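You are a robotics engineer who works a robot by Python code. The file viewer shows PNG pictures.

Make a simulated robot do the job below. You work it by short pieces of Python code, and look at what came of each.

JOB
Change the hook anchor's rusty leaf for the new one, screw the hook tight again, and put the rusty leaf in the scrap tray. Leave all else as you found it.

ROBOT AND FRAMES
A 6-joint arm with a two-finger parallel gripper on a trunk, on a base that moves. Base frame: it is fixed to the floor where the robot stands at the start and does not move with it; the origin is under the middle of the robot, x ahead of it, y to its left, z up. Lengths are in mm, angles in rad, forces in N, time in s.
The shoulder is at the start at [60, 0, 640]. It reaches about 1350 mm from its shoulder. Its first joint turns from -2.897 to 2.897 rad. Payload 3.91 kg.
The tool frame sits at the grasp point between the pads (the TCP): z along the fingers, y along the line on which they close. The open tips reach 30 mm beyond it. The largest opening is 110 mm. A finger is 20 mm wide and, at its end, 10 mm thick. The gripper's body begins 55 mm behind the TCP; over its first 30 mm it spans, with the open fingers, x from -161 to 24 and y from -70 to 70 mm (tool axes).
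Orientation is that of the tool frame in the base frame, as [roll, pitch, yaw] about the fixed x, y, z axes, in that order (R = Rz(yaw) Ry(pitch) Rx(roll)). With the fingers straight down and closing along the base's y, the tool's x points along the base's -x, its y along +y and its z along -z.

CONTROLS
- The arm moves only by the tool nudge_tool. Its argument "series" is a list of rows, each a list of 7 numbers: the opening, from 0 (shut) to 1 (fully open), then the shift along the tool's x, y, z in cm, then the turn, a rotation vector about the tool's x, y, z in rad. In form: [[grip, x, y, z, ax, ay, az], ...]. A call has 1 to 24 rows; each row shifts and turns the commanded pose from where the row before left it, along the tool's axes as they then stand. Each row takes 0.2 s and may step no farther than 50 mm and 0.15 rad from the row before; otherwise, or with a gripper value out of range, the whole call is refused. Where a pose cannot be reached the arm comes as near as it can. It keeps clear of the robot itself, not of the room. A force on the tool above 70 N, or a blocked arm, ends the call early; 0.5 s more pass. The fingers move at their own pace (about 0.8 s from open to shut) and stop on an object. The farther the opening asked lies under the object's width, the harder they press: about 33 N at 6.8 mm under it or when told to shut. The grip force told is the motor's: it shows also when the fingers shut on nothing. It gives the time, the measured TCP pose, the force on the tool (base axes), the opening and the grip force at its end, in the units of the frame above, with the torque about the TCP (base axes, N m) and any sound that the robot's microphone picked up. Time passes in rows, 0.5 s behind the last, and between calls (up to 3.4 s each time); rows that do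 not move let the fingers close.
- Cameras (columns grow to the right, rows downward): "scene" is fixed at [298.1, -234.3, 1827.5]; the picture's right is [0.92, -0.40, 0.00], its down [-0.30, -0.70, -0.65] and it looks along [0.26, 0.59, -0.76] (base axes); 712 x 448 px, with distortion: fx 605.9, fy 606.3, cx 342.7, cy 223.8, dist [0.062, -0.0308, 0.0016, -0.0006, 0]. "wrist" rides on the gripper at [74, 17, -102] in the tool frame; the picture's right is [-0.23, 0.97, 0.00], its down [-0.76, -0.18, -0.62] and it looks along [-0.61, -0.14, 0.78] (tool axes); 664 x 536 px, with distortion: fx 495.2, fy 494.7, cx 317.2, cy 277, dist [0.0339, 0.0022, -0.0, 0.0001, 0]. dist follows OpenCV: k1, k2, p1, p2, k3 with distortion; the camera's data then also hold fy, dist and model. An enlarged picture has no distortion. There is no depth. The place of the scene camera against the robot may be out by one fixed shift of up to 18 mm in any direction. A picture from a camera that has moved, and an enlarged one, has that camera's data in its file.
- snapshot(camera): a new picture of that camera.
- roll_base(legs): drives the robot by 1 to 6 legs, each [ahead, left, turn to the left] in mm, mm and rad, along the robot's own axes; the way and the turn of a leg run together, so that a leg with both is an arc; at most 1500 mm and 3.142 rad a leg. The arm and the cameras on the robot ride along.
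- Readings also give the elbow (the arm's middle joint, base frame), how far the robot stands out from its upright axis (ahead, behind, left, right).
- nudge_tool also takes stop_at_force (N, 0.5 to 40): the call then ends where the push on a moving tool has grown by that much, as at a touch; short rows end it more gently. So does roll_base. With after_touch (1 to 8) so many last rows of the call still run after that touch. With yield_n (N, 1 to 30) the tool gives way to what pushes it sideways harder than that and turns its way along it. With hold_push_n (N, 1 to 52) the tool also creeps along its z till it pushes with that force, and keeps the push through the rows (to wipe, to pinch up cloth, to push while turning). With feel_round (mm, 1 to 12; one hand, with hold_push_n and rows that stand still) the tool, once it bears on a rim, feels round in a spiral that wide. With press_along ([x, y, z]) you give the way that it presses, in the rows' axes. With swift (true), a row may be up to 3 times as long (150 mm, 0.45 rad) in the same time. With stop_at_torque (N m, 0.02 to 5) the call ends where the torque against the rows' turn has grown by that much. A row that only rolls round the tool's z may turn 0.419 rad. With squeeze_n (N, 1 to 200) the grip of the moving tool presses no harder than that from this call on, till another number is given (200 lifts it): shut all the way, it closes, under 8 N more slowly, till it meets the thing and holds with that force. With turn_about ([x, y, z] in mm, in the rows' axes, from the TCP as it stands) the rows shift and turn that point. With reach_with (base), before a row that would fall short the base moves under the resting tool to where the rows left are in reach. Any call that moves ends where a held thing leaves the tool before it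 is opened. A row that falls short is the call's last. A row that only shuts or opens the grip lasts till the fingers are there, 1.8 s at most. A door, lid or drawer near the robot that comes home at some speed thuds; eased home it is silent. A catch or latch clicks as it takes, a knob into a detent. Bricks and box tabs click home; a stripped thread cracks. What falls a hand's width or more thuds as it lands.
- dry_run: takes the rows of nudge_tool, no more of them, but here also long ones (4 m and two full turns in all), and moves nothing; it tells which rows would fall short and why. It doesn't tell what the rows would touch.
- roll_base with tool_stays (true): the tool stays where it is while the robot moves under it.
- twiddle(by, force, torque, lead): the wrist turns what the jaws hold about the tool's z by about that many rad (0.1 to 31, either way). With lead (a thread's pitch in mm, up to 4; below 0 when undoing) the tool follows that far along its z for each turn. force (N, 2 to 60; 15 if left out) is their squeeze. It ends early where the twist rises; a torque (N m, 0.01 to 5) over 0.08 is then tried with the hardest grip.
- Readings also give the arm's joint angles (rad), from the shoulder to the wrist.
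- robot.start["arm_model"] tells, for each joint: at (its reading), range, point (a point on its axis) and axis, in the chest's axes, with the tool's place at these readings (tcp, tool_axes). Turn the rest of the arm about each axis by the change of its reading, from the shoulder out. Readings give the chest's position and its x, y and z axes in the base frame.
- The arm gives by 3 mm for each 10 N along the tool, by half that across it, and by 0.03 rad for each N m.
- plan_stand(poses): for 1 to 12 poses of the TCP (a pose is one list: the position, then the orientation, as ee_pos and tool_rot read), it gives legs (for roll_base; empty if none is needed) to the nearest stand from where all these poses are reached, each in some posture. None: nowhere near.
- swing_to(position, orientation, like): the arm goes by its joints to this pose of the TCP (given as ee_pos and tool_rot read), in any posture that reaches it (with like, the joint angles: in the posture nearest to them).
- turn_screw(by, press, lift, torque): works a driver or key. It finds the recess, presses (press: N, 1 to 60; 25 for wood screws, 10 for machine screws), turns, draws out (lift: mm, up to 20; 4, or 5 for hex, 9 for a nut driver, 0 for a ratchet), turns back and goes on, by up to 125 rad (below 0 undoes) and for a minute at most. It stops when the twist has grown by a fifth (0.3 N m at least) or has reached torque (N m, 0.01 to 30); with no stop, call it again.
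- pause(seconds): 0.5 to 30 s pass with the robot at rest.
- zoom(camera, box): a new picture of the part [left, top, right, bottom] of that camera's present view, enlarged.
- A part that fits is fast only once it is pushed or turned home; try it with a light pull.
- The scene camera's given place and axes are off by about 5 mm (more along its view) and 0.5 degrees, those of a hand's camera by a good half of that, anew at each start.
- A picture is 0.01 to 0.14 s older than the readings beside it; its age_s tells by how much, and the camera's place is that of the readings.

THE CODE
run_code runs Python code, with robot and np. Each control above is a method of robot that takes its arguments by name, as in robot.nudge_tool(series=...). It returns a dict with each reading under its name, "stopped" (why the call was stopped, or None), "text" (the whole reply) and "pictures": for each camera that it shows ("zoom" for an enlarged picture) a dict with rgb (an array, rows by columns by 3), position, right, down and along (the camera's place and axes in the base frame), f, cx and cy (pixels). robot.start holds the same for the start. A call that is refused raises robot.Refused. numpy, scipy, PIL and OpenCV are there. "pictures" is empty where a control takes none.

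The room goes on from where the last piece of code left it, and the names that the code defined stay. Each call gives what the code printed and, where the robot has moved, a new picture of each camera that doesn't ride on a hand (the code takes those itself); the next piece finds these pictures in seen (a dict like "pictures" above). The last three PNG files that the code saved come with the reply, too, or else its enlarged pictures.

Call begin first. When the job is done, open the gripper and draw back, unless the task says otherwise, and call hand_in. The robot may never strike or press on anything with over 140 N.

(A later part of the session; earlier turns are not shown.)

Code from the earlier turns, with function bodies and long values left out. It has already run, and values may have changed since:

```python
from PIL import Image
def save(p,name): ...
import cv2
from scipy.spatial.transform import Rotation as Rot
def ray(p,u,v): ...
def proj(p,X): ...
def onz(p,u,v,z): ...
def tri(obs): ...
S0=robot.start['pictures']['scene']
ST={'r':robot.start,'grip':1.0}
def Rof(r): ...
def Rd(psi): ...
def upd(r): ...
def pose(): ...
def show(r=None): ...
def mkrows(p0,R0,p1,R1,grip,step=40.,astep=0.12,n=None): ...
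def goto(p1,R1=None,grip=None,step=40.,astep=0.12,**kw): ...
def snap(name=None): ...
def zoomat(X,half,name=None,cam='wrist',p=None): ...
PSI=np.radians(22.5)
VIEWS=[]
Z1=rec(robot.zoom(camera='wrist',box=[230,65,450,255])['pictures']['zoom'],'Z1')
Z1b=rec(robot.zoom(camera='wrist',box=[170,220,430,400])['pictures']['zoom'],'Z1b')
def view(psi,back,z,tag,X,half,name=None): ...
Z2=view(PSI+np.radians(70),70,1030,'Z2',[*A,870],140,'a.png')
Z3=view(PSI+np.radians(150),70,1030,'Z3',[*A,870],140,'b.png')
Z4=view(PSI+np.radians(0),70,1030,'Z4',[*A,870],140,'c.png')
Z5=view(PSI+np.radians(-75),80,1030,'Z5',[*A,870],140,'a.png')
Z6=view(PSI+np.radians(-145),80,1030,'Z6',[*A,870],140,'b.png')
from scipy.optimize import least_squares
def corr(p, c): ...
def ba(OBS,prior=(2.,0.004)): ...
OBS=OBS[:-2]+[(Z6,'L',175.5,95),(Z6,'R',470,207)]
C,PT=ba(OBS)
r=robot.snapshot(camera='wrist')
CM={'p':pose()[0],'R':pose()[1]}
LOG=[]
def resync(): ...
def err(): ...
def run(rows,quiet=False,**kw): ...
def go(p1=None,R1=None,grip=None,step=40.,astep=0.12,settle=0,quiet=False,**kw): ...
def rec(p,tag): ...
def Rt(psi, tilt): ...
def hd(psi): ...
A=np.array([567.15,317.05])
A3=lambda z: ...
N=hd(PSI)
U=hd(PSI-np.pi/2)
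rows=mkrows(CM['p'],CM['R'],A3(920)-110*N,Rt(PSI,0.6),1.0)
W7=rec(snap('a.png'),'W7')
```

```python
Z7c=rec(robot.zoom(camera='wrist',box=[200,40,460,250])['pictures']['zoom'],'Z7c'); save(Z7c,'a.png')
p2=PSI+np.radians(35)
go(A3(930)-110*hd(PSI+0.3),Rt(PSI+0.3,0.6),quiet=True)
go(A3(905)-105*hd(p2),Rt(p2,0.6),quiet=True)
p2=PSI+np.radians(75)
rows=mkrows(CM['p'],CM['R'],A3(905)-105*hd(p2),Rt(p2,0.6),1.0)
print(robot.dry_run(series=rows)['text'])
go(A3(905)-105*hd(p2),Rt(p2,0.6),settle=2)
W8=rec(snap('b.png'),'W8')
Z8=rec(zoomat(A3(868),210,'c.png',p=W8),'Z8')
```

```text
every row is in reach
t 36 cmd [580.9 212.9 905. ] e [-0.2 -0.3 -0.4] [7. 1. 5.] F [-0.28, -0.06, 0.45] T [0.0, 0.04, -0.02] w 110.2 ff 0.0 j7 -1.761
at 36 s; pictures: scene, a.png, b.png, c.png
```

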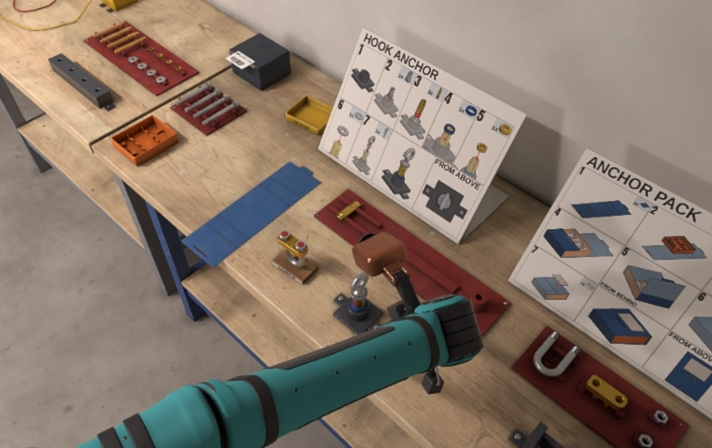

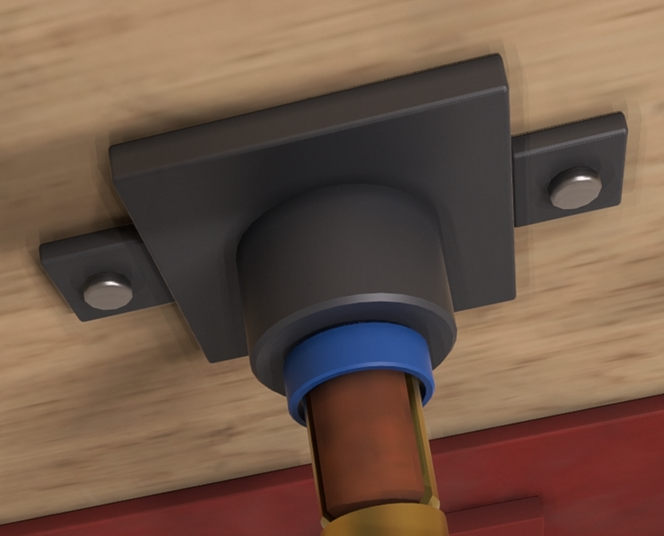

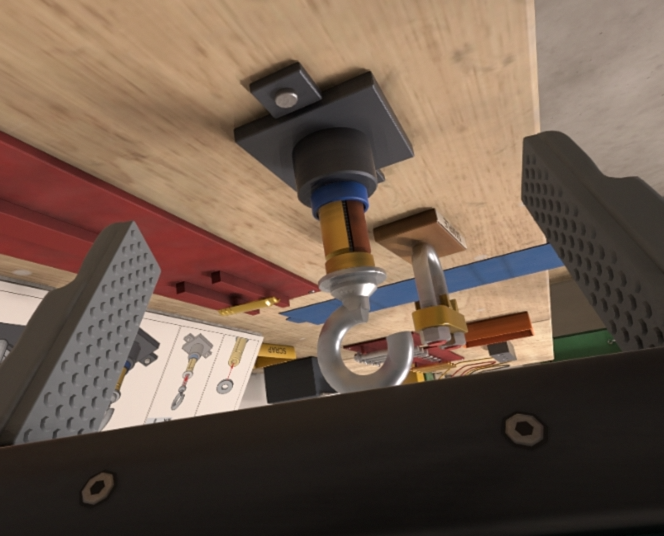

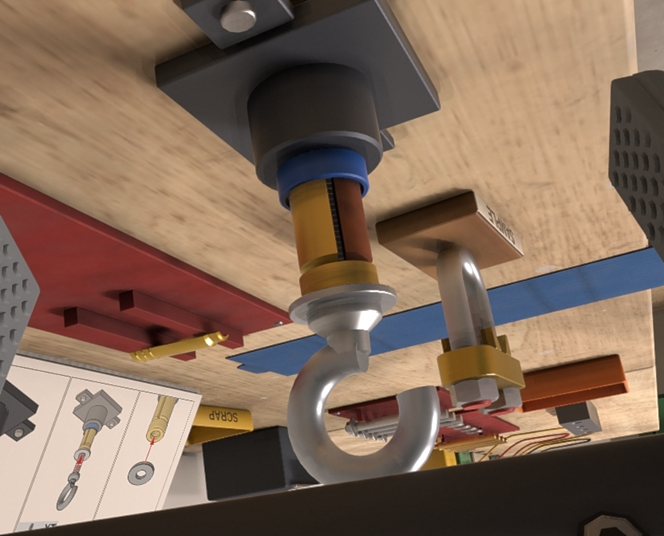

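```python
OBS+=[(Z7c,'L',576,190),(Z7c,'R',107.5,294),(Z7c,'FL',506,89),(Z7c,'FR',111,177),(Z7c,'BL',515,298),(Z7c,'BR',208,362),
(Z1,'FL',422,36),(Z1,'FR',148,99),(Z1,'BL',463,290),(Z1,'BR',217,341),(Z4,'FL',421,36),(Z4,'FR',174,92),(Z4,'BL',454,257),(Z4,'BR',232,301),
(Z8,'R',238,18),(Z8,'BR',156,83),(Z8,'FL',439,106),(Z2,'BR',150,137),(Z2,'FL',479,202),(Z3,'BL',152,155),(Z3,'FR',492,167),(Z5,'FL',215,56),(Z5,'BL',465,63),(Z5,'FR',213,273),(Z6,'FL',177,212),(Z6,'BR',487,93)]
CAMP=np.array([74.,17,-102])
CAMR=np.mean([v['R'].T@np.c_[v['right'],v['down'],v['along']] for v in VIEWS],0); CAMR=Rot.from_matrix(CAMR).as_matrix(); CAMP=np.mean([v['R'].T@(v['position']-v['tcp']) for v in VIEWS],0)
print(CAMP,CAMR.T)
def corr2(p,c,d=np.zeros(6)):
    q=dict(p); R=p['R']
    P=(np.array(p['position'])+p['tcp']+R@CAMP)/2
    M0=np.c_[p['right'],p['down'],p['along']]; M0=Rot.from_matrix((M0+R@CAMR)/2).as_matrix()
    M=Rot.from_rotvec(d[3:]).as_matrix()@R@Rot.from_rotvec(c[3:6]).as_matrix()@R.T@M0
    q['position']=P+R@c[:3]+d[:3]; q['right'],q['down'],q['along']=M.T
    return q
def ba2(OBS):
    names=sorted(set(o[1] for o in OBS)); tags=sorted(set(o[0]['tag'] for o in OBS))
    X0=[tri([(o[0],o[2],o[3]) for o in OBS if o[1]==n])[0] for n in names]; k=6+3*len(names)
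    def res(x):
        c=x[:6]; out=[]
        for p,n,u,v in OBS:
            X=x[6+3*names.index(n):][:3]; q=corr2(p,c,x[k+6*tags.index(p['tag']):][:6])
            out+=list((proj(q,X)-[u,v])*np.linalg.norm(X-q['position'])/p['f']/0.3)
        d=x[k:].reshape(-1,6)
        return np.r_[out,c[:3]/2.,c[3:]/0.004,(d[:,:3]/0.7).ravel(),(d[:,3:]/0.002).ravel()]
    s=least_squares(res,np.r_[np.zeros(6),np.ravel(X0),np.zeros(6*len(tags))],x_scale='jac')
    cov=np.linalg.inv(s.jac.T@s.jac); sd=np.sqrt(np.diag(cov))
    print('c',s.x[:3],s.x[3:6]*1000,'sd',sd[:3],sd[3:6]*1000,'\nrms',np.std(s.fun[:2*len(OBS)]*0.3),'pt sd',sd[6:9])
    return s.x[:6],{n:s.x[6+3*i:][:3] for i,n in enumerate(names)},{t:s.x[k+6*i:][:6] for i,t in enumerate(tags)}
C,PT,DD=ba2(OBS)
for n in PT: print(n,PT[n])
for t in DD: print(t,DD[t][:3],DD[t][3:]*1000)
print((PT['L']+PT['R'])/2,np.linalg.norm(PT['L']-PT['R']),np.mean([PT[k] for k in ('FL','FR','BL','BR')],0),np.degrees(np.arctan2(*(PT['L']-PT['R'])[[1,0]])))
def rectify(q,O,ex,ey,xr,yr,s=6,grid=10,name=None):
    xs=np.arange(xr[0],xr[1],1/s); ys=np.arange(yr[1],yr[0],-1/s)
    X=np.asarray(O)[None,None]+xs[None,:,None]*np.asarray(ex)+ys[:,None,None]*np.asarray(ey)
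    uv=proj(q,X).astype(np.float32)
    im=cv2.remap(np.ascontiguousarray(q['rgb']).astype('uint8'),uv[...,0],uv[...,1],cv2.INTER_CUBIC)
    if grid:
        ov=im.copy()
        for x in np.arange(np.ceil(xr[0]/grid)*grid,xr[1],grid):
            c=int(round((x-xr[0])*s)); cv2.line(ov,(c,0),(c,im.shape[0]),(0,255,255) if x==0 else (0,255,0),1); cv2.putText(im,'%g'%x,(c+2,12),0,0.4,(255,255,0),1); cv2.putText(ov,'%g'%x,(c+2,12),0,0.4,(255,255,0),1)
        for y in np.arange(np.ceil(yr[0]/grid)*grid,yr[1],grid):
            c=int(round((yr[1]-y)*s)); cv2.line(ov,(0,c),(im.shape[1],c),(0,255,255) if y==0 else (0,255,0),1); cv2.putText(im,'%g'%y,(2,c-2),0,0.4,(255,255,0),1); cv2.putText(ov,'%g'%y,(2,c-2),0,0.4,(255,255,0),1)
        im=cv2.addWeighted(im,0.7,ov,0.3,0)
    if name: Image.fromarray(im).save(name)
    return im
A=(np.mean([PT[k] for k in ('FL','FR','BL','BR','L','R')],0))[:2]
Zv=np.array([0,0,1.])
i1=rectify(corr2(W7,C,DD['Z7c']),A3(0),U,Zv,(-40,40),(800,970))
i2=rectify(corr2(Z8,C,DD['Z8']),A3(0),N,Zv,(-40,40),(800,970))
Image.fromarray(np.hstack([i1,i2])).save('a.png')
```

```text
[  73.976   17.41  -102.326] [[-0.227  0.974 -0.   ]
 [-0.762 -0.178 -0.623]
 [-0.606 -0.141  0.782]]
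c [ 1.292 -1.307  2.573] [-2.603 -0.416 -0.645] sd [1.407 0.925 1.599] [2.442 2.465 3.546] 
rms 0.16716624093998475 pt sd [0.462 0.524 1.603]
BL [586.463 362.537 806.582]
BR [612.588 297.701 807.019]
FL [522.079 335.9   806.72 ]
FR [548.609 271.488 806.162]
L [549.201 360.88  806.258]
R [585.53  273.081 806.717]
Z1 [-0.377  0.072  0.049] [ 0.257  1.16  -0.181]
Z2 [ 0.163 -0.285  0.099] [-0.365 -0.093 -1.091]
Z3 [-0.221  0.137 -0.199] [ 0.035  0.081 -0.228]
Z4 [-0.074  0.024 -0.291] [0.208 0.414 0.126]
Z5 [-0.1    0.396  0.004] [0.69  0.275 0.914]
Z6 [ 0.135 -0.439  0.674] [-1.755  0.248  0.459]
Z7c [ 0.374 -0.393 -0.488] [-1.117  0.015 -0.192]
Z8 [0.101 0.488 0.152] [ 1.205  0.099 -0.358]
[567.365 316.98  806.488] 95.01892417173251 [567.435 316.907 806.62 ] 112.47891165903127
at 36 s; pictures: a.png
```

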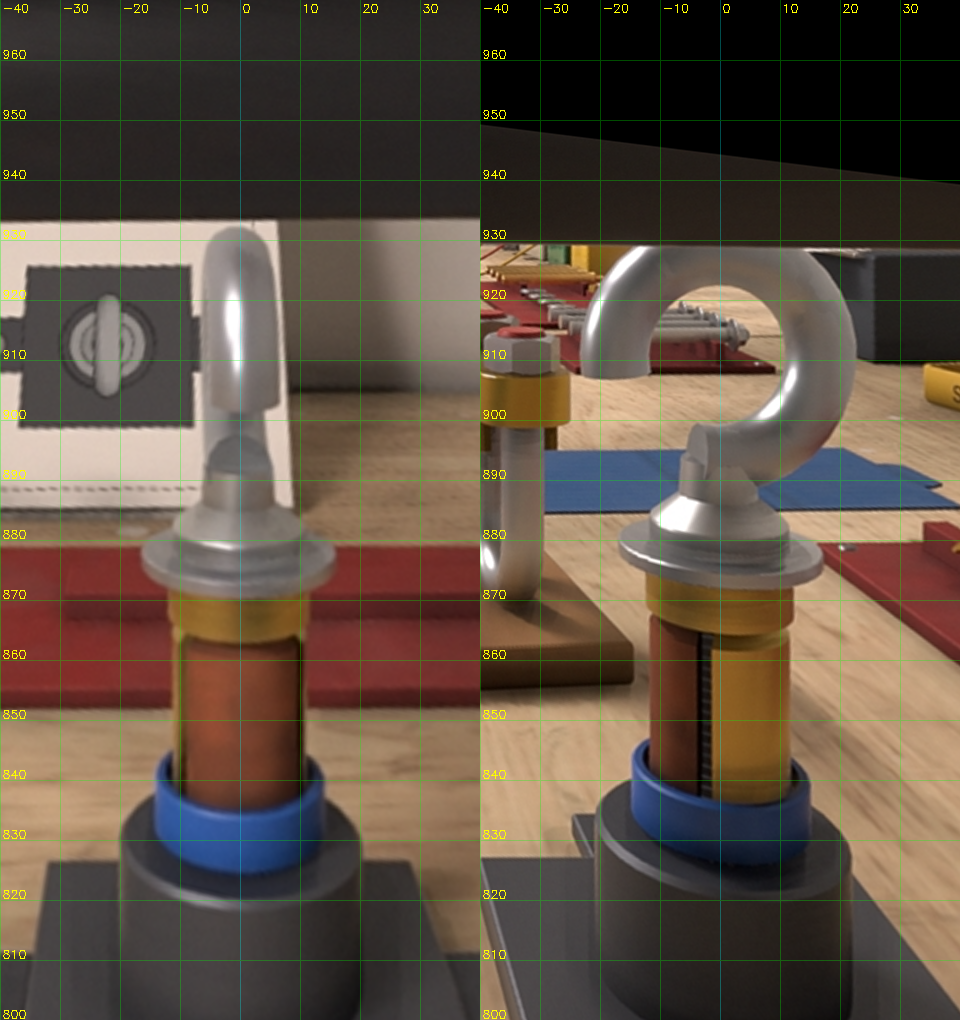

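```python
go(A3(1000)-110*hd(p2),Rt(p2,0.3),quiet=True)
go(A3(1010)-110*N,Rd(PSI),settle=2)
FV=[]
def toolcam(p,c=None):
    c=C if c is None else c
    q=dict(p); q['position']=CAMP+c[:3]; M=Rot.from_rotvec(c[3:6]).as_matrix()@CAMR; q['right'],q['down'],q['along']=M.T; return q
za=robot.zoom(camera='wrist',box=[70,190,200,295])['pictures']['zoom']
zb=robot.zoom(camera='wrist',box=[480,115,610,220])['pictures']['zoom']
w110=ST['r']['gripper_width']
go(grip=0.2,settle=6); w2=ST['r']['gripper_width']
zc=robot.zoom(camera='wrist',box=[240,150,420,295])['pictures']['zoom']
def drawpts(q,pts,col=(0,255,0),im=None,r=2):
    im=np.ascontiguousarray(q['rgb']).astype('uint8').copy() if im is None else im
    for u,v in np.atleast_2d(proj(q,np.array(pts,float))): cv2.circle(im,(int(round(u)),int(round(v))),r,col,-1)
    return im
def fpts(w): return [[x,s*w/2,z] for s in (-1,1) for x in (-10,10) for z in (30,20,10,0)]
Image.fromarray(drawpts(toolcam(za),fpts(w110))).save('a.png')
Image.fromarray(drawpts(toolcam(zb),fpts(w110))).save('b.png')
Image.fromarray(drawpts(toolcam(zc),fpts(w2))).save('c.png')
```

```text
t 40 cmd [ 465.8  274.8 1010. ] e [ 1.  -0.4 -0. ] [-2. -5.  3.] F [-0.56, -0.24, -0.24] T [0.02, 0.02, -0.03] w 110.2 ff 0.1 j7 0.201
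t 43 cmd [ 465.8  274.8 1010. ] e [ 0.6 -0.6  1.1] [-3. -1.  3.] F [0.04, -0.07, -0.14] T [0.0, 0.01, -0.01] w 22.3 ff 0.1 j7 0.201
at 43 s; pictures: scene, a.png, b.png, c.png
```

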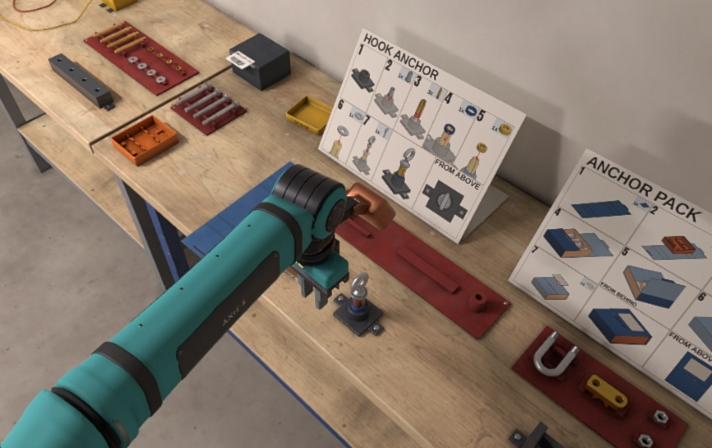

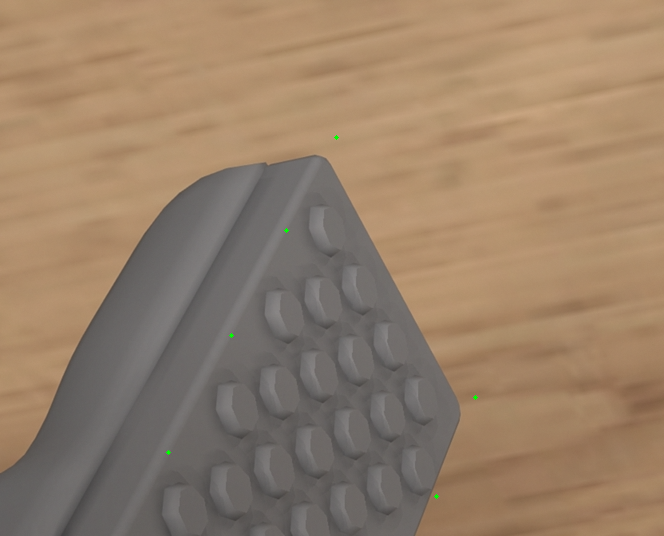

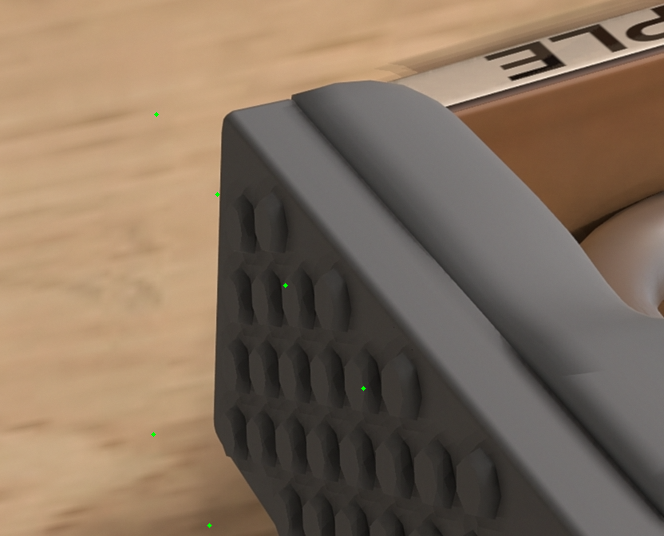

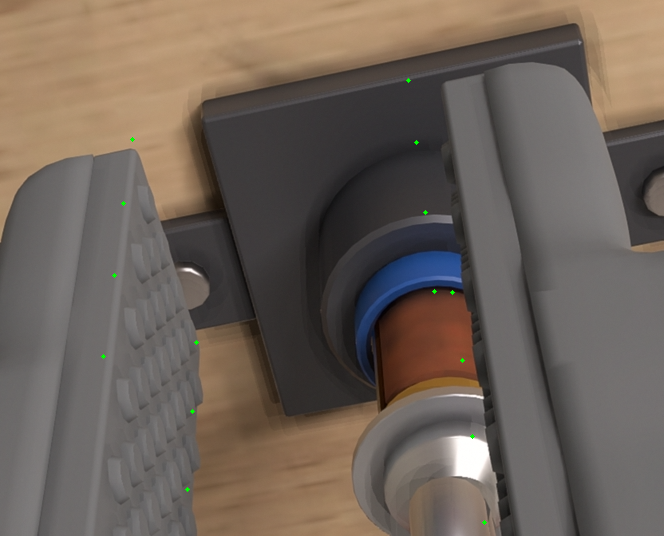

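```python
FO=[(za,w110,-1,1,323,153),(za,w110,-1,-1,462,413),(zb,w110,1,1,223,112),(zb,w110,1,-1,214,430),(zc,w2,-1,1,136,149),(zc,w2,1,1,443,84)]
FE=[(za,w110,-1,1,128,536),(zb,w110,1,1,585,536),(zc,w2,-1,1,97,536),(zc,w2,1,1,510,536)]
def fres(c,g):
    out=[]
    for p,w,sy,sx,u,v in FO:
        q=toolcam(p,c); X=np.array([sx*g[1],sy*(w/2+g[0]),g[2]])
        out+=list((proj(q,X)-[u,v])*np.linalg.norm(X-q['position'])/p['f']/0.15)
    for p,w,sy,sx,u,v in FE:
        q=toolcam(p,c); X=np.array([sx*g[1],sy*(w/2+g[0]),0]); o,d=ray(q,u,v); n=np.cross(d,[0,0,1.]); n/=np.linalg.norm(n)
        out.append((X-o)@n/0.3)
    return np.r_[out,(g-[1,10,30])/[0.5,0.3,0.3]]
def ba3(OBS):
    names=sorted(set(o[1] for o in OBS)); tags=sorted(set(o[0]['tag'] for o in OBS))
    X0=[tri([(o[0],o[2],o[3]) for o in OBS if o[1]==n])[0] for n in names]; k=6+3*len(names)
    def res(x):
        c=x[:6]; out=[]
        for p,n,u,v in OBS:
            X=x[6+3*names.index(n):][:3]; q=corr2(p,c,x[k+6*tags.index(p['tag']):][:6])
            out+=list((proj(q,X)-[u,v])*np.linalg.norm(X-q['position'])/p['f']/0.3)
        d=x[k:-3].reshape(-1,6)
        return np.r_[out,c[:3]/2.,c[3:]/0.004,(d[:,:3]/0.7).ravel(),(d[:,3:]/0.002).ravel(),fres(c,x[-3:])]
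    s=least_squares(res,np.r_[np.zeros(6),np.ravel(X0),np.zeros(6*len(tags)),1,10,30],x_scale='jac')
    cov=np.linalg.inv(s.jac.T@s.jac); sd=np.sqrt(np.diag(cov))
    print('c',s.x[:3],s.x[3:6]*1000,'sd',sd[:3],sd[3:6]*1000,'\nrms',np.std(s.fun[:2*len(OBS)]*0.3),'pt sd',sd[6:9],'g',s.x[-3:],'\nfres',fres(s.x[:6],s.x[-3:]).round(1))
    return s.x[:6],{n:s.x[6+3*i:][:3] for i,n in enumerate(names)},{t:s.x[k+6*i:][:6] for i,t in enumerate(tags)}
C,PT,DD=ba3(OBS)
for n in PT: print(n,PT[n])
print(np.mean([PT[k] for k in PT],0),np.linalg.norm(PT['L']-PT['R']))
for l in LOG: print(l[0].round(1),l[2].round(1),(l[3]*1000).round(1))
```

```text
c [ 0.319 -3.75   5.751] [-8.549 -1.36  -1.463] sd [0.32  0.244 0.462] [1.322 2.024 1.285] 
rms 0.16014835963585614 pt sd [0.418 0.433 0.885] g [ 0.887  9.728 29.902] 
fres [ 0.3  0.7  0.4 -0.5  0.1  0.2  0.3  0.5 -0.4 -0.5 -0.7 -0.6 -0.6 -1.2 -1.1  1.2 -0.2 -0.9 -0.3]
BL [586.572 362.052 806.488]
BR [612.337 297.798 806.786]
FL [522.757 335.604 806.571]
FR [548.981 271.786 805.989]
L [549.642 360.39  806.138]
R [585.58  273.404 806.514]
[567.645 316.839 806.414] 94.117913139368
[ 511.8  374.8 1040. ] [-0.1 -0.7 -0.1] [-2.4  5.4  7.7]
[ 493.2  286.4 1040. ] [-0.1 -1.5  2.4] [-0.5  5.2  7.9]
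[ 456.3  271.1 1040. ] [ 0.6 -2.3  0.9] [0.3 3.4 2.9]
[ 456.3  271.1 1000. ] [-0.6 -2.2  0.6] [3.3 3.5 3.2]
[474.8 278.8 910. ] [ 0.7 -0.2  0.8] [-3.9  3.8  0.4]
[482.5 246.8 930. ] [ 1.4 -1.6  1. ] [ 9.3  2.5 10.9]
[510.7 228.5 905. ] [ 0.1 -0.6  2.4] [ 3.6 -1.7  8.4]
[580.9 212.9 905. ] [-0.2 -0.3 -0.4] [6.9 1.4 5.2]
[ 581.8  207.9 1000. ] [ 1.4 -0.3  0.2] [-4.   0.   6.1]
[ 465.8  274.8 1010. ] [ 1.  -0.4 -0. ] [-1.8 -5.1  2.9]
[ 465.8  274.8 1010. ] [ 0.6 -0.6  1.1] [-3.3 -1.4  2.9]
at 43 s; pictures: none, as the robot has not moved
```

```python
def retrim(n=None):
    L=LOG[-n:] if n else LOG
    a=np.mean([l[3] for l in L],0); pm=np.mean([l[0] for l in L],0); e=np.mean([l[2] for l in L],0)
    D=Rot.from_rotvec(a).as_matrix()
    CM['p']=pm+e+D@(CM['p']-pm); CM['R']=D@CM['R']; print('retrim',len(L),e.round(2),(a*1000).round(1)); LOG.clear()
retrim()
A=np.array([567.6,316.85])
def bf(X): X=np.asarray(X,float); d=X-A3(0); return np.array([d@U,d@N,X[2]])
def wf(u,n,z): return A3(z)+u*U+n*N
S=dict(S0); 
dsh=np.mean([PT['L']-onz(S0,338.5,298.5,806.3),PT['R']-onz(S0,376,327.5,806.3)],0); print(dsh); S['position']=np.array(S0['position'])+dsh
ZB=798.5
for nm,uv,z in [('board BL',(319,148),ZB),('board BR',(460,243),ZB),('board2 BL',(508,281),ZB),('scrap',(310,113),815),('holder',(478,298),840),('bar1',(402,250),815),('bar2',(455,290),815),('leaf',(349,209),820),('edge1',(186,243),ZB),('edge2',(352,447),ZB),('sample',(292,241),895)]:
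    print(nm,bf(onz(S,*uv,z)))
for uv,uvb in [((362,29),(319,148)),((526,112),(460,243))]:
    ub=bf(onz(S,*uvb,ZB))[0]; o,d=ray(S,*uv); t=(ub-bf(o)[0])/(d@U); print('top',bf(o+t*d))
```

```text
retrim 11 [ 0.44 -0.99  0.81] [0.7 1.6 5.3]
[ -8.408 -19.418   0.026]
board BL [-396.455  285.165  798.5  ]
board BR [ 36.713 286.43  798.5  ]
board2 BL [166.914 274.706 798.5  ]
scrap [-494.032  349.32   815.   ]
holder [158.503 170.987 840.   ]
bar1 [-33.29  174.176 815.   ]
bar2 [107.968 170.917 815.   ]
leaf [-190.26   176.746  820.   ]
edge1 [-388.235 -124.418  798.5  ]
edge2 [ 169.916 -193.066  798.5  ]
sample [-167.302  -10.443  895.   ]
top [-396.455  432.426 1061.97 ]
top [  36.713  425.667 1075.318]
at 43 s; pictures: none, as the robot has not moved
```

```python
def cam(p,d=np.zeros(6),wc=0.6):
    # camera from a blend of tracked pose and readings
    q=corr2(p,C)
    if 'cp' in p:
        P=p['cp']+p['cR']@(CAMP+C[:3]); M=p['cR']@Rot.from_rotvec(C[3:6]).as_matrix()@CAMR
        q['position']=wc*P+(1-wc)*q['position']; M=Rot.from_matrix(wc*M+(1-wc)*np.c_[q['right'],q['down'],q['along']]).as_matrix()
    else: M=np.c_[q['right'],q['down'],q['along']]
    M=Rot.from_rotvec(d[3:]).as_matrix()@M; q['position']=q['position']+d[:3]
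    q['right'],q['down'],q['along']=M.T
    return q
PL=PSI+np.pi/2; PR=PSI-np.pi/2
go(wf(120,60,1010),Rd(PL),grip=1.0,quiet=True)
go(wf(200,170,930),Rd(PL),settle=2)
W9=rec(snap('a.png'),'W9'); Z9=rec(zoomat(wf(158,171,830),100,'b.png',p=W9),'Z9')
go(wf(-140,175,1000),Rd(PL),quiet=True)
go(wf(-150,180,930),Rd(PL),settle=2)
W10=rec(snap(),'W10'); Z10=rec(zoomat(wf(-190,177,815),110,'c.png',p=W10),'Z10')
```

```text
t 48 cmd [801.2 197.1 930. ] e [ 0.7 -1.   0.7] [-6. -1. -5.] F [0.72, -0.02, -0.16] T [-0.03, -0.04, 0.0] w 109.6 ff 0.1 j7 -1.696
t 51 cmd [676.5 524.3 930. ] e [-0.3 -0.2  2.6] [-1. -3.  2.] F [0.57, 0.57, -1.32] T [0.0, 0.04, 0.01] w 109.6 ff 0.0 j7 -1.258
at 51 s; pictures: scene, a.png, b.png, c.png
```

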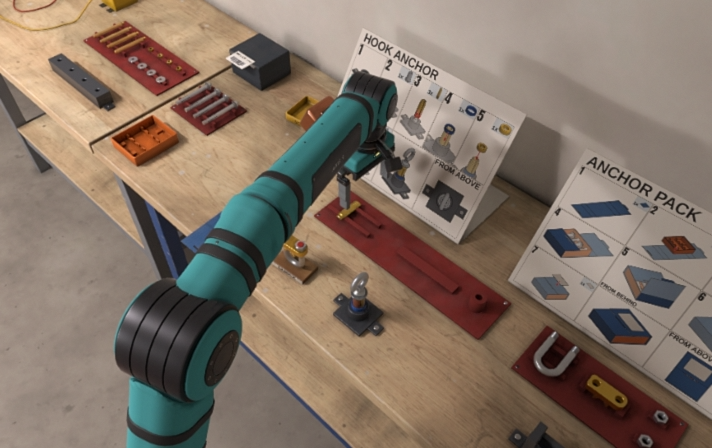

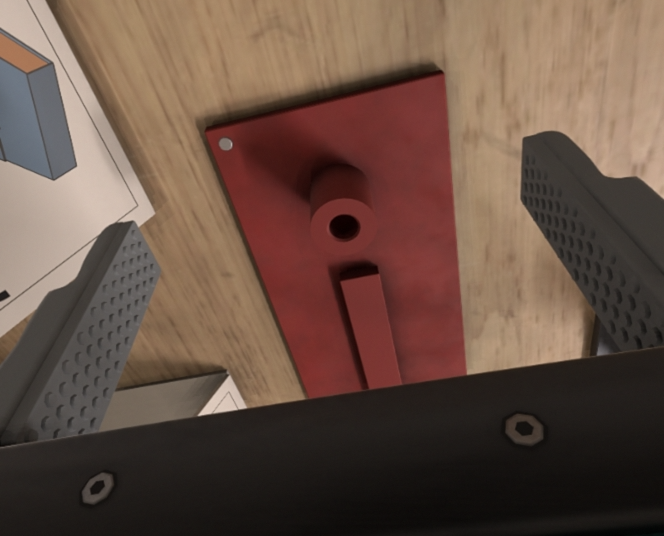

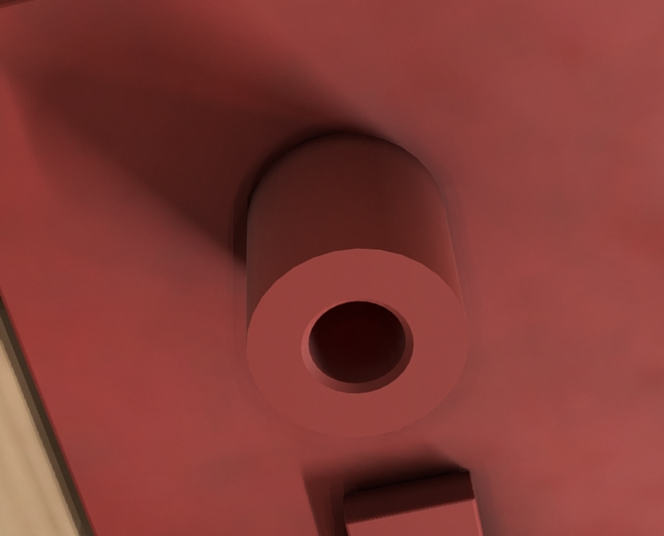

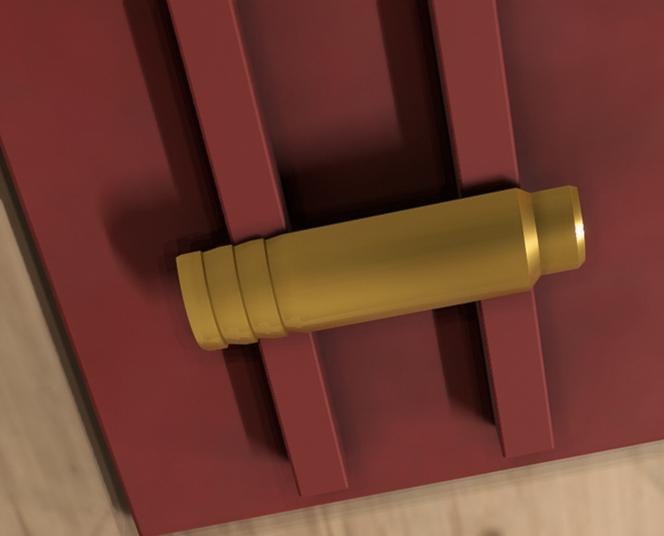

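```python
go(wf(-150,100,1020),Rd(PL),quiet=True)
go(wf(-150,60,1030),Rd(PSI),quiet=True)
go(wf(-200,120,1020),Rd(PR),quiet=True)
go(wf(-225,175,930),Rd(PR),settle=2)
W11=rec(snap(),'W11'); Z11=rec(zoomat(wf(-185,177,815),130,'a.png',p=W11),'Z11')
go(wf(-100,175,1000),Rd(PR),quiet=True)
go(wf(0,175,960),Rd(PR),settle=2)
W12=rec(snap('b.png'),'W12')
go(wf(100,175,930),Rd(PR),settle=2)
W13=rec(snap(),'W13'); Z13=rec(zoomat(wf(150,171,830),110,'c.png',p=W13),'Z13')
```

```text
t 61 cmd [643.2 591.7 930. ] e [-0.5  0.3 -0.9] [-4. -4. -6.] F [0.52, 0.32, -0.45] T [0.03, -0.02, 0.0] w 109.6 ff 0.0 j7 1.979
t 63 cmd [729.3 383.8 960. ] e [ 0.2 -0.   2.1] [-2. -4. -6.] F [0.99, -0.25, -0.43] T [0.01, -0.02, -0.02] w 109.6 ff 0.1 j7 1.703
t 64 cmd [767.5 291.4 930. ] e [-0.  -0.1  1.1] [ 2. -3. -3.] F [0.43, -1.14, -0.14] T [0.01, 0.01, 0.03] w 109.6 ff 0.0 j7 1.573
at 64 s; pictures: scene, a.png, b.png, c.png
```

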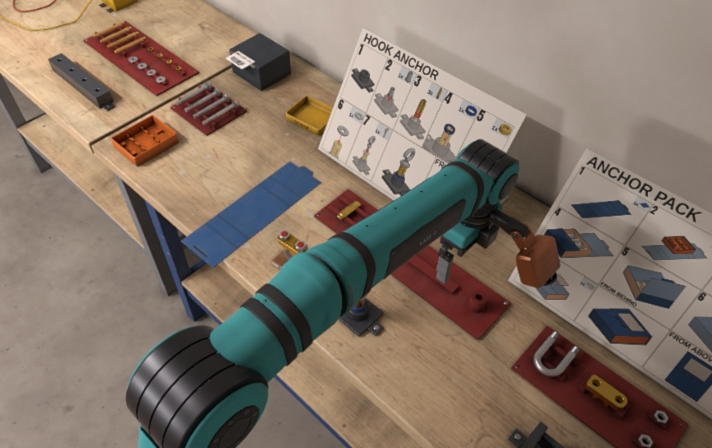

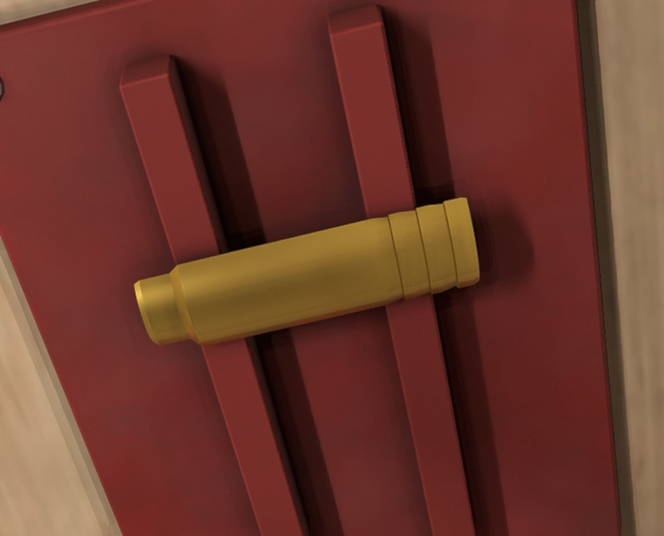

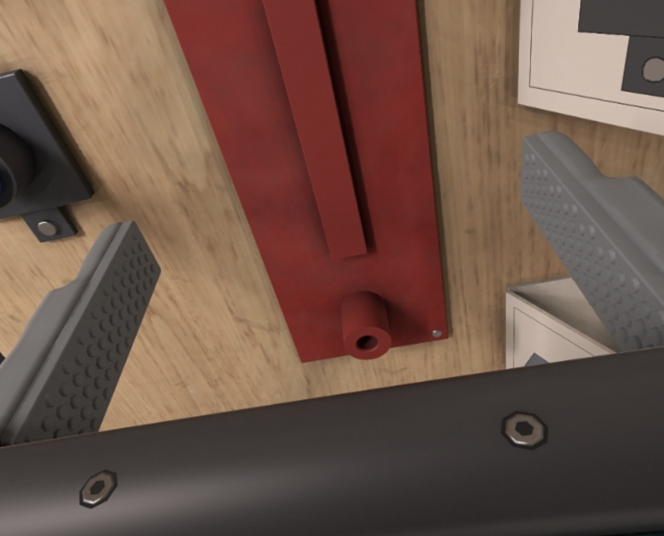

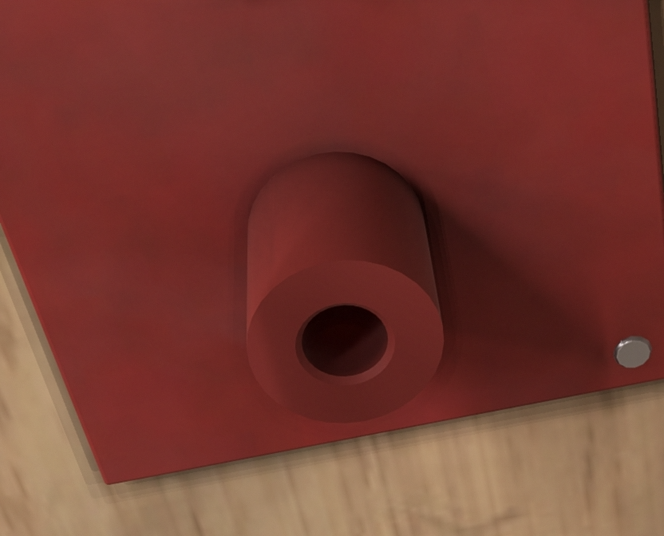

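```python
def T(nm,*obs):
    X,rs=tri([(cam(p),u,v) for p,u,v in obs]); print(nm,bf(X).round(1),rs); return X
HOLD=T('holder',(Z9,357,347),(Z13,345.5,343.5))
T('mat screw',(W9,225.5,145),(Z13,633,352),(W12,437,334))
T('bar end near',(W9,379,274.5),(W12,331,258))
T('bar end far',(W9,341,280),(W12,367,254))
T('rail near end a',(Z10,553,447),(Z11,120,86))
T('rail near end b',(Z10,504,457),(Z11,170,76))
T('rail far end a',(Z10,347,487),(Z11,331,36))
T('rail far end b',(Z10,300,496),(Z11,383,25))
T('mat corner',(Z9,0,295),(Z13,664,376)) if 0 else None
T('mat corner',(W9,443,72),(Z13,107,484))
print(bf(onz(cam(Z1b),232,290,813)),bf(onz(cam(Z1b),620,222,813)),bf(onz(cam(Z1b),625,264,813)))
i1=rectify(cam(Z10),wf(0,0,818),U,N,(-220,-160),(130,220),s=9,grid=5)
i2=rectify(cam(Z11),wf(0,0,818),U,N,(-220,-160),(130,220),s=9,grid=5)
Image.fromarray(np.hstack([i1,i2])).save('a.png')
i1=rectify(cam(Z9),wf(0,0,HOLD[2]),U,N,(135,185),(145,195),s=10,grid=5)
i2=rectify(cam(Z13),wf(0,0,HOLD[2]),U,N,(135,185),(145,195),s=10,grid=5)
Image.fromarray(np.hstack([i1,i2])).save('b.png')
```

```text
holder [154.1 170.7 839.7] [0.12, 0.12]
mat screw [190.7 217.3 807. ] [0.33, 0.39, 0.63]
bar end near [103.  159.  813.3] [0.61, 0.61]
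bar end far [104.7 180.4 814. ] [0.13, 0.13]
rail near end a [-230.   147.9  815.3] [0.19, 0.19]
rail near end b [-229.8  156.5  815.8] [0.09, 0.09]
rail far end a [-230.   184.   815.6] [0.15, 0.15]
rail far end b [-229.8  192.4  815.8] [0.04, 0.04]
mat corner [199.4 116.3 805. ] [0.11, 0.11]
[104.721 160.043 813.   ] [-40.09  160.496 813.   ] [-39.633 181.246 813.   ]
at 64 s; pictures: a.png, b.png
```

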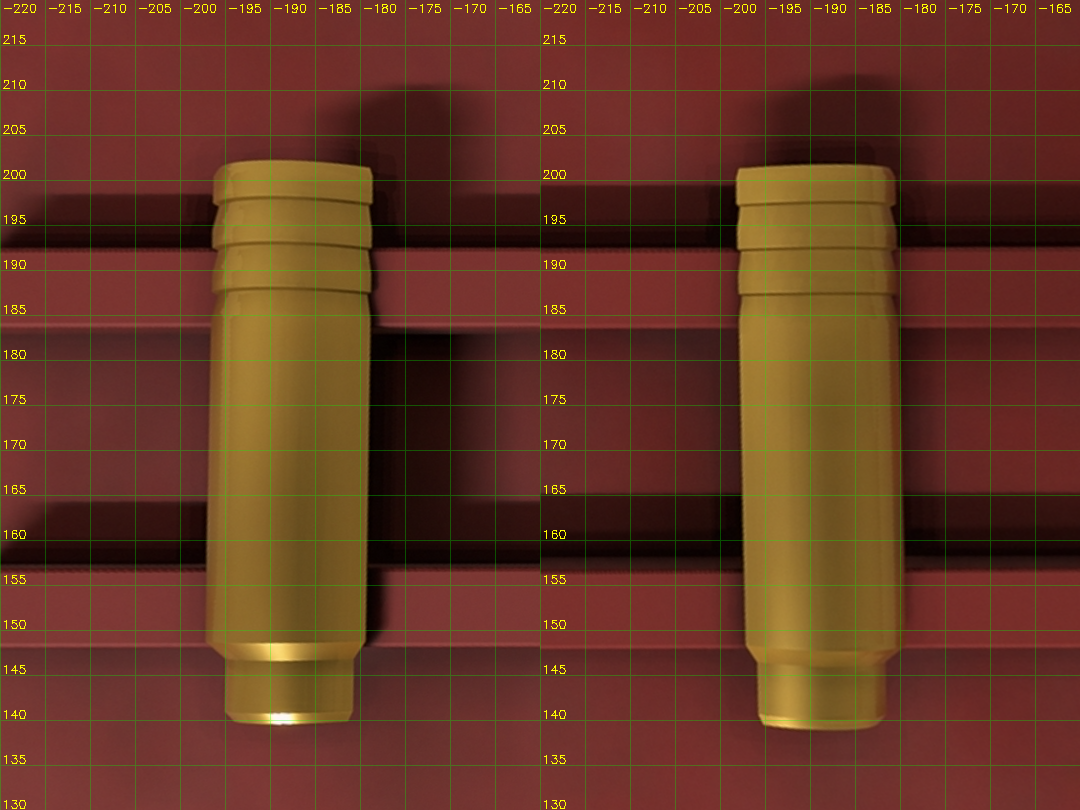

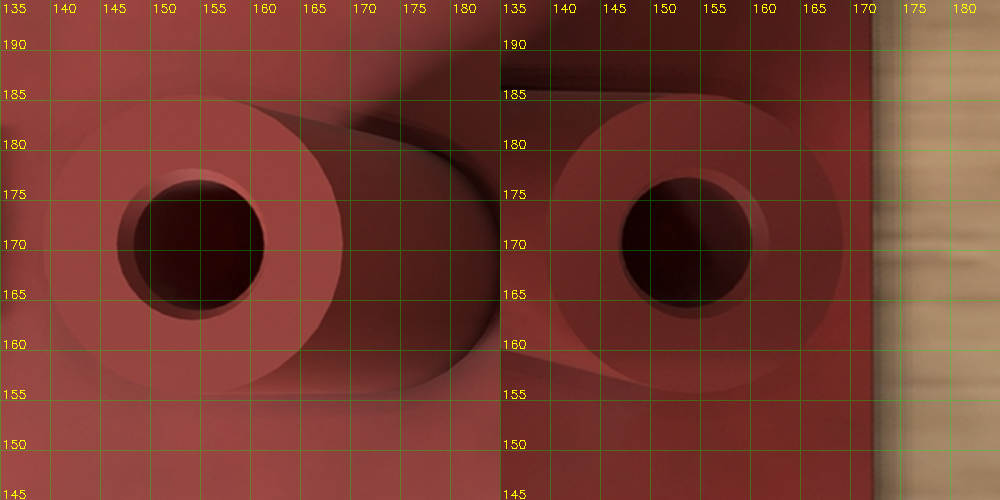

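```python
go(wf(100,120,1010),Rd(PR),quiet=True)
go(wf(0,0,1010),Rd(PSI),grip=40/110,quiet=True)
go(wf(0,0,970),Rd(PSI),settle=1)
go(wf(0,0,921),Rd(PSI),step=15,settle=2)
W=rec(snap('a.png'),'W14')
q=cam(W)
Z=rec(zoomat(A3(905),130,None,p=W),'Z14')
def circ(c,r,n=36,ex=None,ey=None):
    ex=U if ex is None else ex; ey=N if ey is None else ey
    t=np.linspace(0,2*np.pi,n,endpoint=False); return np.asarray(c)+r*(np.cos(t)[:,None]*ex+np.sin(t)[:,None]*ey)
Image.fromarray(drawpts(cam(Z),np.r_[circ(A3(878.5),16),circ(A3(832),20),circ(A3(910.5),22,36,N,Zv)],r=1)).save('b.png')
```

```text
t 69 cmd [567.6 316.8 970. ] e [ 0.6  0.  -0.1] [-5.  5. -1.] F [0.2, 0.9, 0.9] T [-0.02, -0.02, -0.03] w 40.6 ff 0.1 j7 0.168
t 71 cmd [567.6 316.8 921. ] e [0.7 0.8 0.7] [-4.  3. -1.] F [0.12, -0.06, -0.73] T [0.02, -0.04, -0.03] w 40.6 ff 0.0 j7 0.168
at 71 s; pictures: scene, a.png, b.png
```

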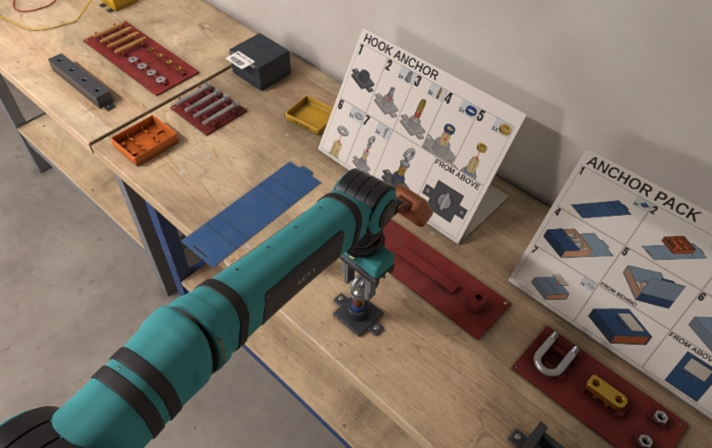

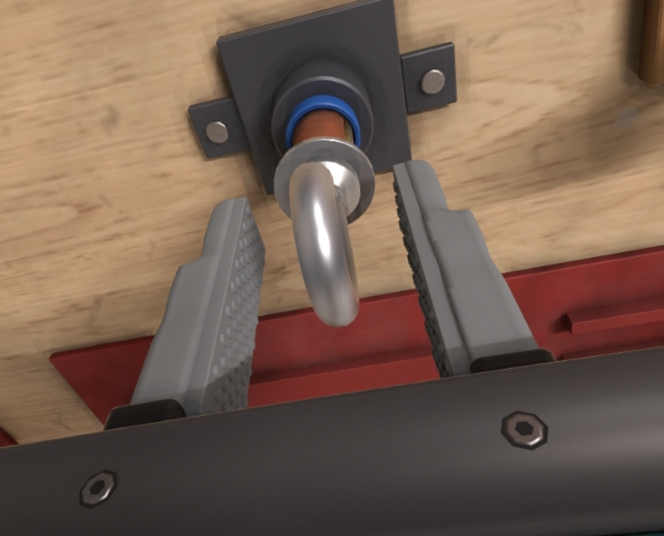

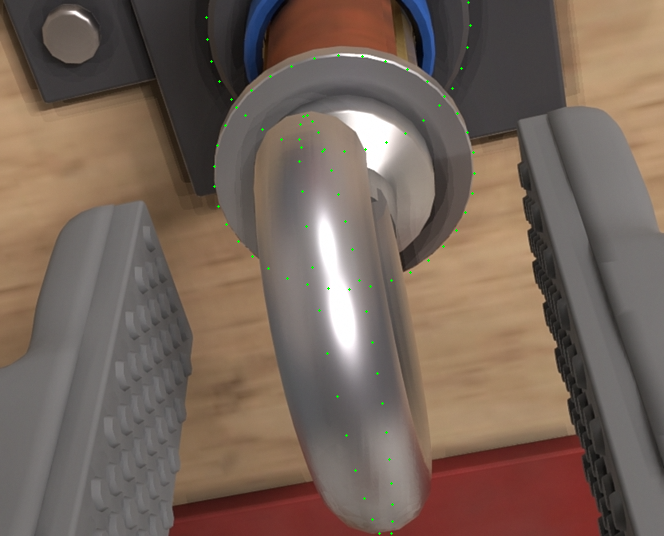

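```python
def still(n=3,g=None,**kw):
    g=ST['grip'] if g is None else g
    return run([[float(g),0,0,0,0,0,0]]*n,**kw)
def Fb(r=None):
    r=r or ST['r']; F=np.array(r.get('mean force',r['force'])); return np.array([F@U,F@N,F[2]])
r=still(8,0.0); print(r['text'])
r=still(6); print(Fb())
for i in range(6):
    r=run([[0,0,0,0,0,0,-0.03]]+[[0,0,0,0,0,0,0]]*2); print(Fb())
    if 'sound' in r['text'] or 'heard' in r['text']: print(r['text'])
W=rec(snap('a.png'),'W15')
```

```text
t 73 cmd [567.6 316.8 921. ] e [0.7 0.8 0.2] [ 3.  0. -1.] F [-0.09, -0.19, 0.18] T [-0.02, 0.0, -0.02] w 10.6 ff 33.2 j7 0.164
time: 72.8
ee_pos: [568.3, 317.7, 921.2]
tool_rot: [3.139, 0.001, -2.75]
force: [-0.6, 0.3, -0.5]
mean force: [-0.09, -0.19, 0.18]
ft_torque: [-0.02, 0.0, -0.02]
gripper_width: 10.6
finger_force: 33.2
joint angles: [-0.557, 0.017, 0.0, 1.826, 0.002, 1.297, 0.164]
elbow: [105.2, 31.1, 1233.9]
joints allow a turn about the tool's z of: [2.793, -3.142]
robot x, y, heading: [2.7, 2.1, -0.004]
stands out: [733.0, 305.0, 408.0, 305.0]
chest position: [60.5, 1.2, 638.3]
chest axes: [[1.0, 0.0, -0.0027], [0.0, 1.0, -0.0011], [0.0027, 0.0011, 1.0]]
t 74 cmd [567.6 316.8 921. ] e [0.7 0.8 0.2] [ 3.  0. -1.] F [-0.25, 0.08, 0.47] T [-0.04, -0.02, 0.01] w 10.6 ff 32.8 j7 0.164
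[-0.17 -0.2   0.47]
t 75 cmd [567.6 316.8 921. ] e [0.7 1.2 0.1] [ 1. -1.  1.] F [-0.21, 0.45, 1.16] T [0.05, 0.1, -0.04] w 10.6 ff 33.4 j7 0.136
[-0.496 -0.022  1.16 ]
t 76 cmd [567.6 316.8 921. ] e [0.3 1.  0.2] [-0. -1. -3.] F [0.97, 1.24, 0.97] T [0.08, -0.09, -0.02] w 10.6 ff 32.8 j7 0.11
[-0.774  1.371  0.97 ]
t 76 cmd [567.6 316.8 921. ] e [0.8 1.  0.2] [-0.  2. -5.] F [-0.45, 0.32, 1.26] T [0.01, 0.01, -0.14] w 10.6 ff 32.8 j7 0.079
[-0.468 -0.293  1.26 ]
t 77 cmd [567.6 316.8 921. ] e [0.4 1.1 0.2] [ 1. -1. -5.] F [-0.5, 0.01, 1.37] T [0.11, -0.04, -0.12] w 10.6 ff 33.8 j7 0.052
[-0.201 -0.458  1.37 ]
t 78 cmd [567.6 316.8 921. ] e [0.5 1.1 1.9] [ 2. -4. -5.] F [-0.56, 1.25, 1.12] T [0.16, -0.01, -0.04] w 10.6 ff 33.1 j7 0.023
[-1.369 -0.039  1.12 ]
t 79 cmd [567.6 316.8 921. ] e [1.  0.8 1.9] [ 6. -1. -4.] F [0.0, 2.43, 1.11] T [0.15, 0.01, -0.12] w 10.6 ff 32.5 j7 -0.012
[-2.245  0.93   1.11 ]
at 79 s; pictures: scene, a.png
```

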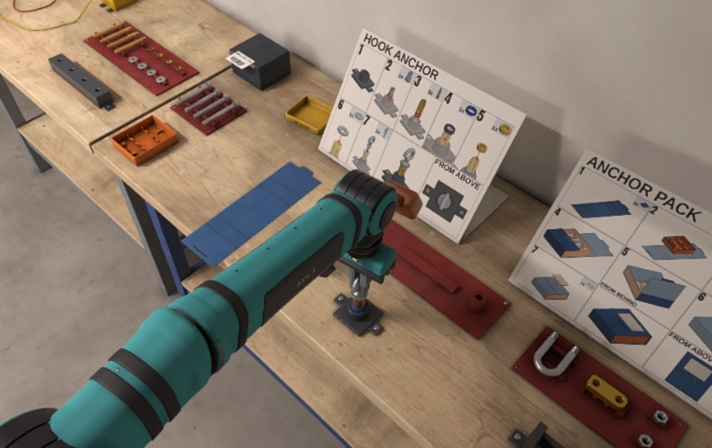

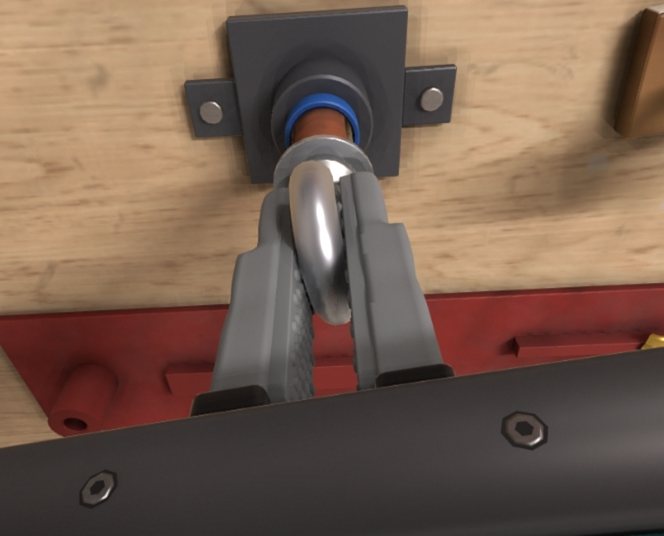

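```python
TURN={'a':0.18}
def psi_now():
    x=-CM['R'][:,0]; return np.arctan2(x[1],x[0])
def turn(da,pitch,astep=0.14,settle=3,**kw):
    # da>0: anticlockwise seen from above (undoing)
    n=int(np.ceil(abs(da)/astep)); dz=pitch*da/(2*np.pi)
    rows=[[ST['grip'],0,0,-dz/n/10,0,0,-da/n]]*n+[[ST['grip'],0,0,0,0,0,0]]*settle
    r=run(rows,**kw); return r
def extra(r):
    keys=('time','ee_pos','tool_rot','force','mean force','ft_torque','gripper_width','finger_force','joint angles','elbow','joints allow','robot x','stands out','chest')
    x=[l for l in r['text'].split('\n') if not l.startswith(keys)]
    if x: print('  >>',x)
for da in (0.39,0.5,np.pi/2-0.18-0.89):
    r=turn(da,1.75); TURN['a']+=da; print(Fb()); extra(r)
W=rec(snap('a.png'),'W16')
```

```text
t 80 cmd [567.6 316.8 921.1] e [0.9 0.  1.2] [ 2.  4. -6.] F [-1.02, 0.64, 0.97] T [0.02, 0.07, -0.1] w 10.6 ff 32.9 j7 -0.403
[-0.982 -0.697  0.97 ]
t 82 cmd [567.6 316.8 921.2] e [0.6 0.  1.2] [ 3.  3. -5.] F [-0.64, 1.51, 4.18] T [0.15, 0.02, -0.07] w 10.6 ff 33.0 j7 -0.902
[-1.64  -0.013  4.18 ]
t 84 cmd [567.6 316.8 921.4] e [ 0.4 -0.2  1.1] [ 7. -0. -4.] F [-0.45, 1.94, 3.74] T [0.11, 0.05, 0.0] w 10.6 ff 33.0 j7 -1.403
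[-1.965  0.327  3.74 ]
at 84 s; pictures: scene, a.png
```

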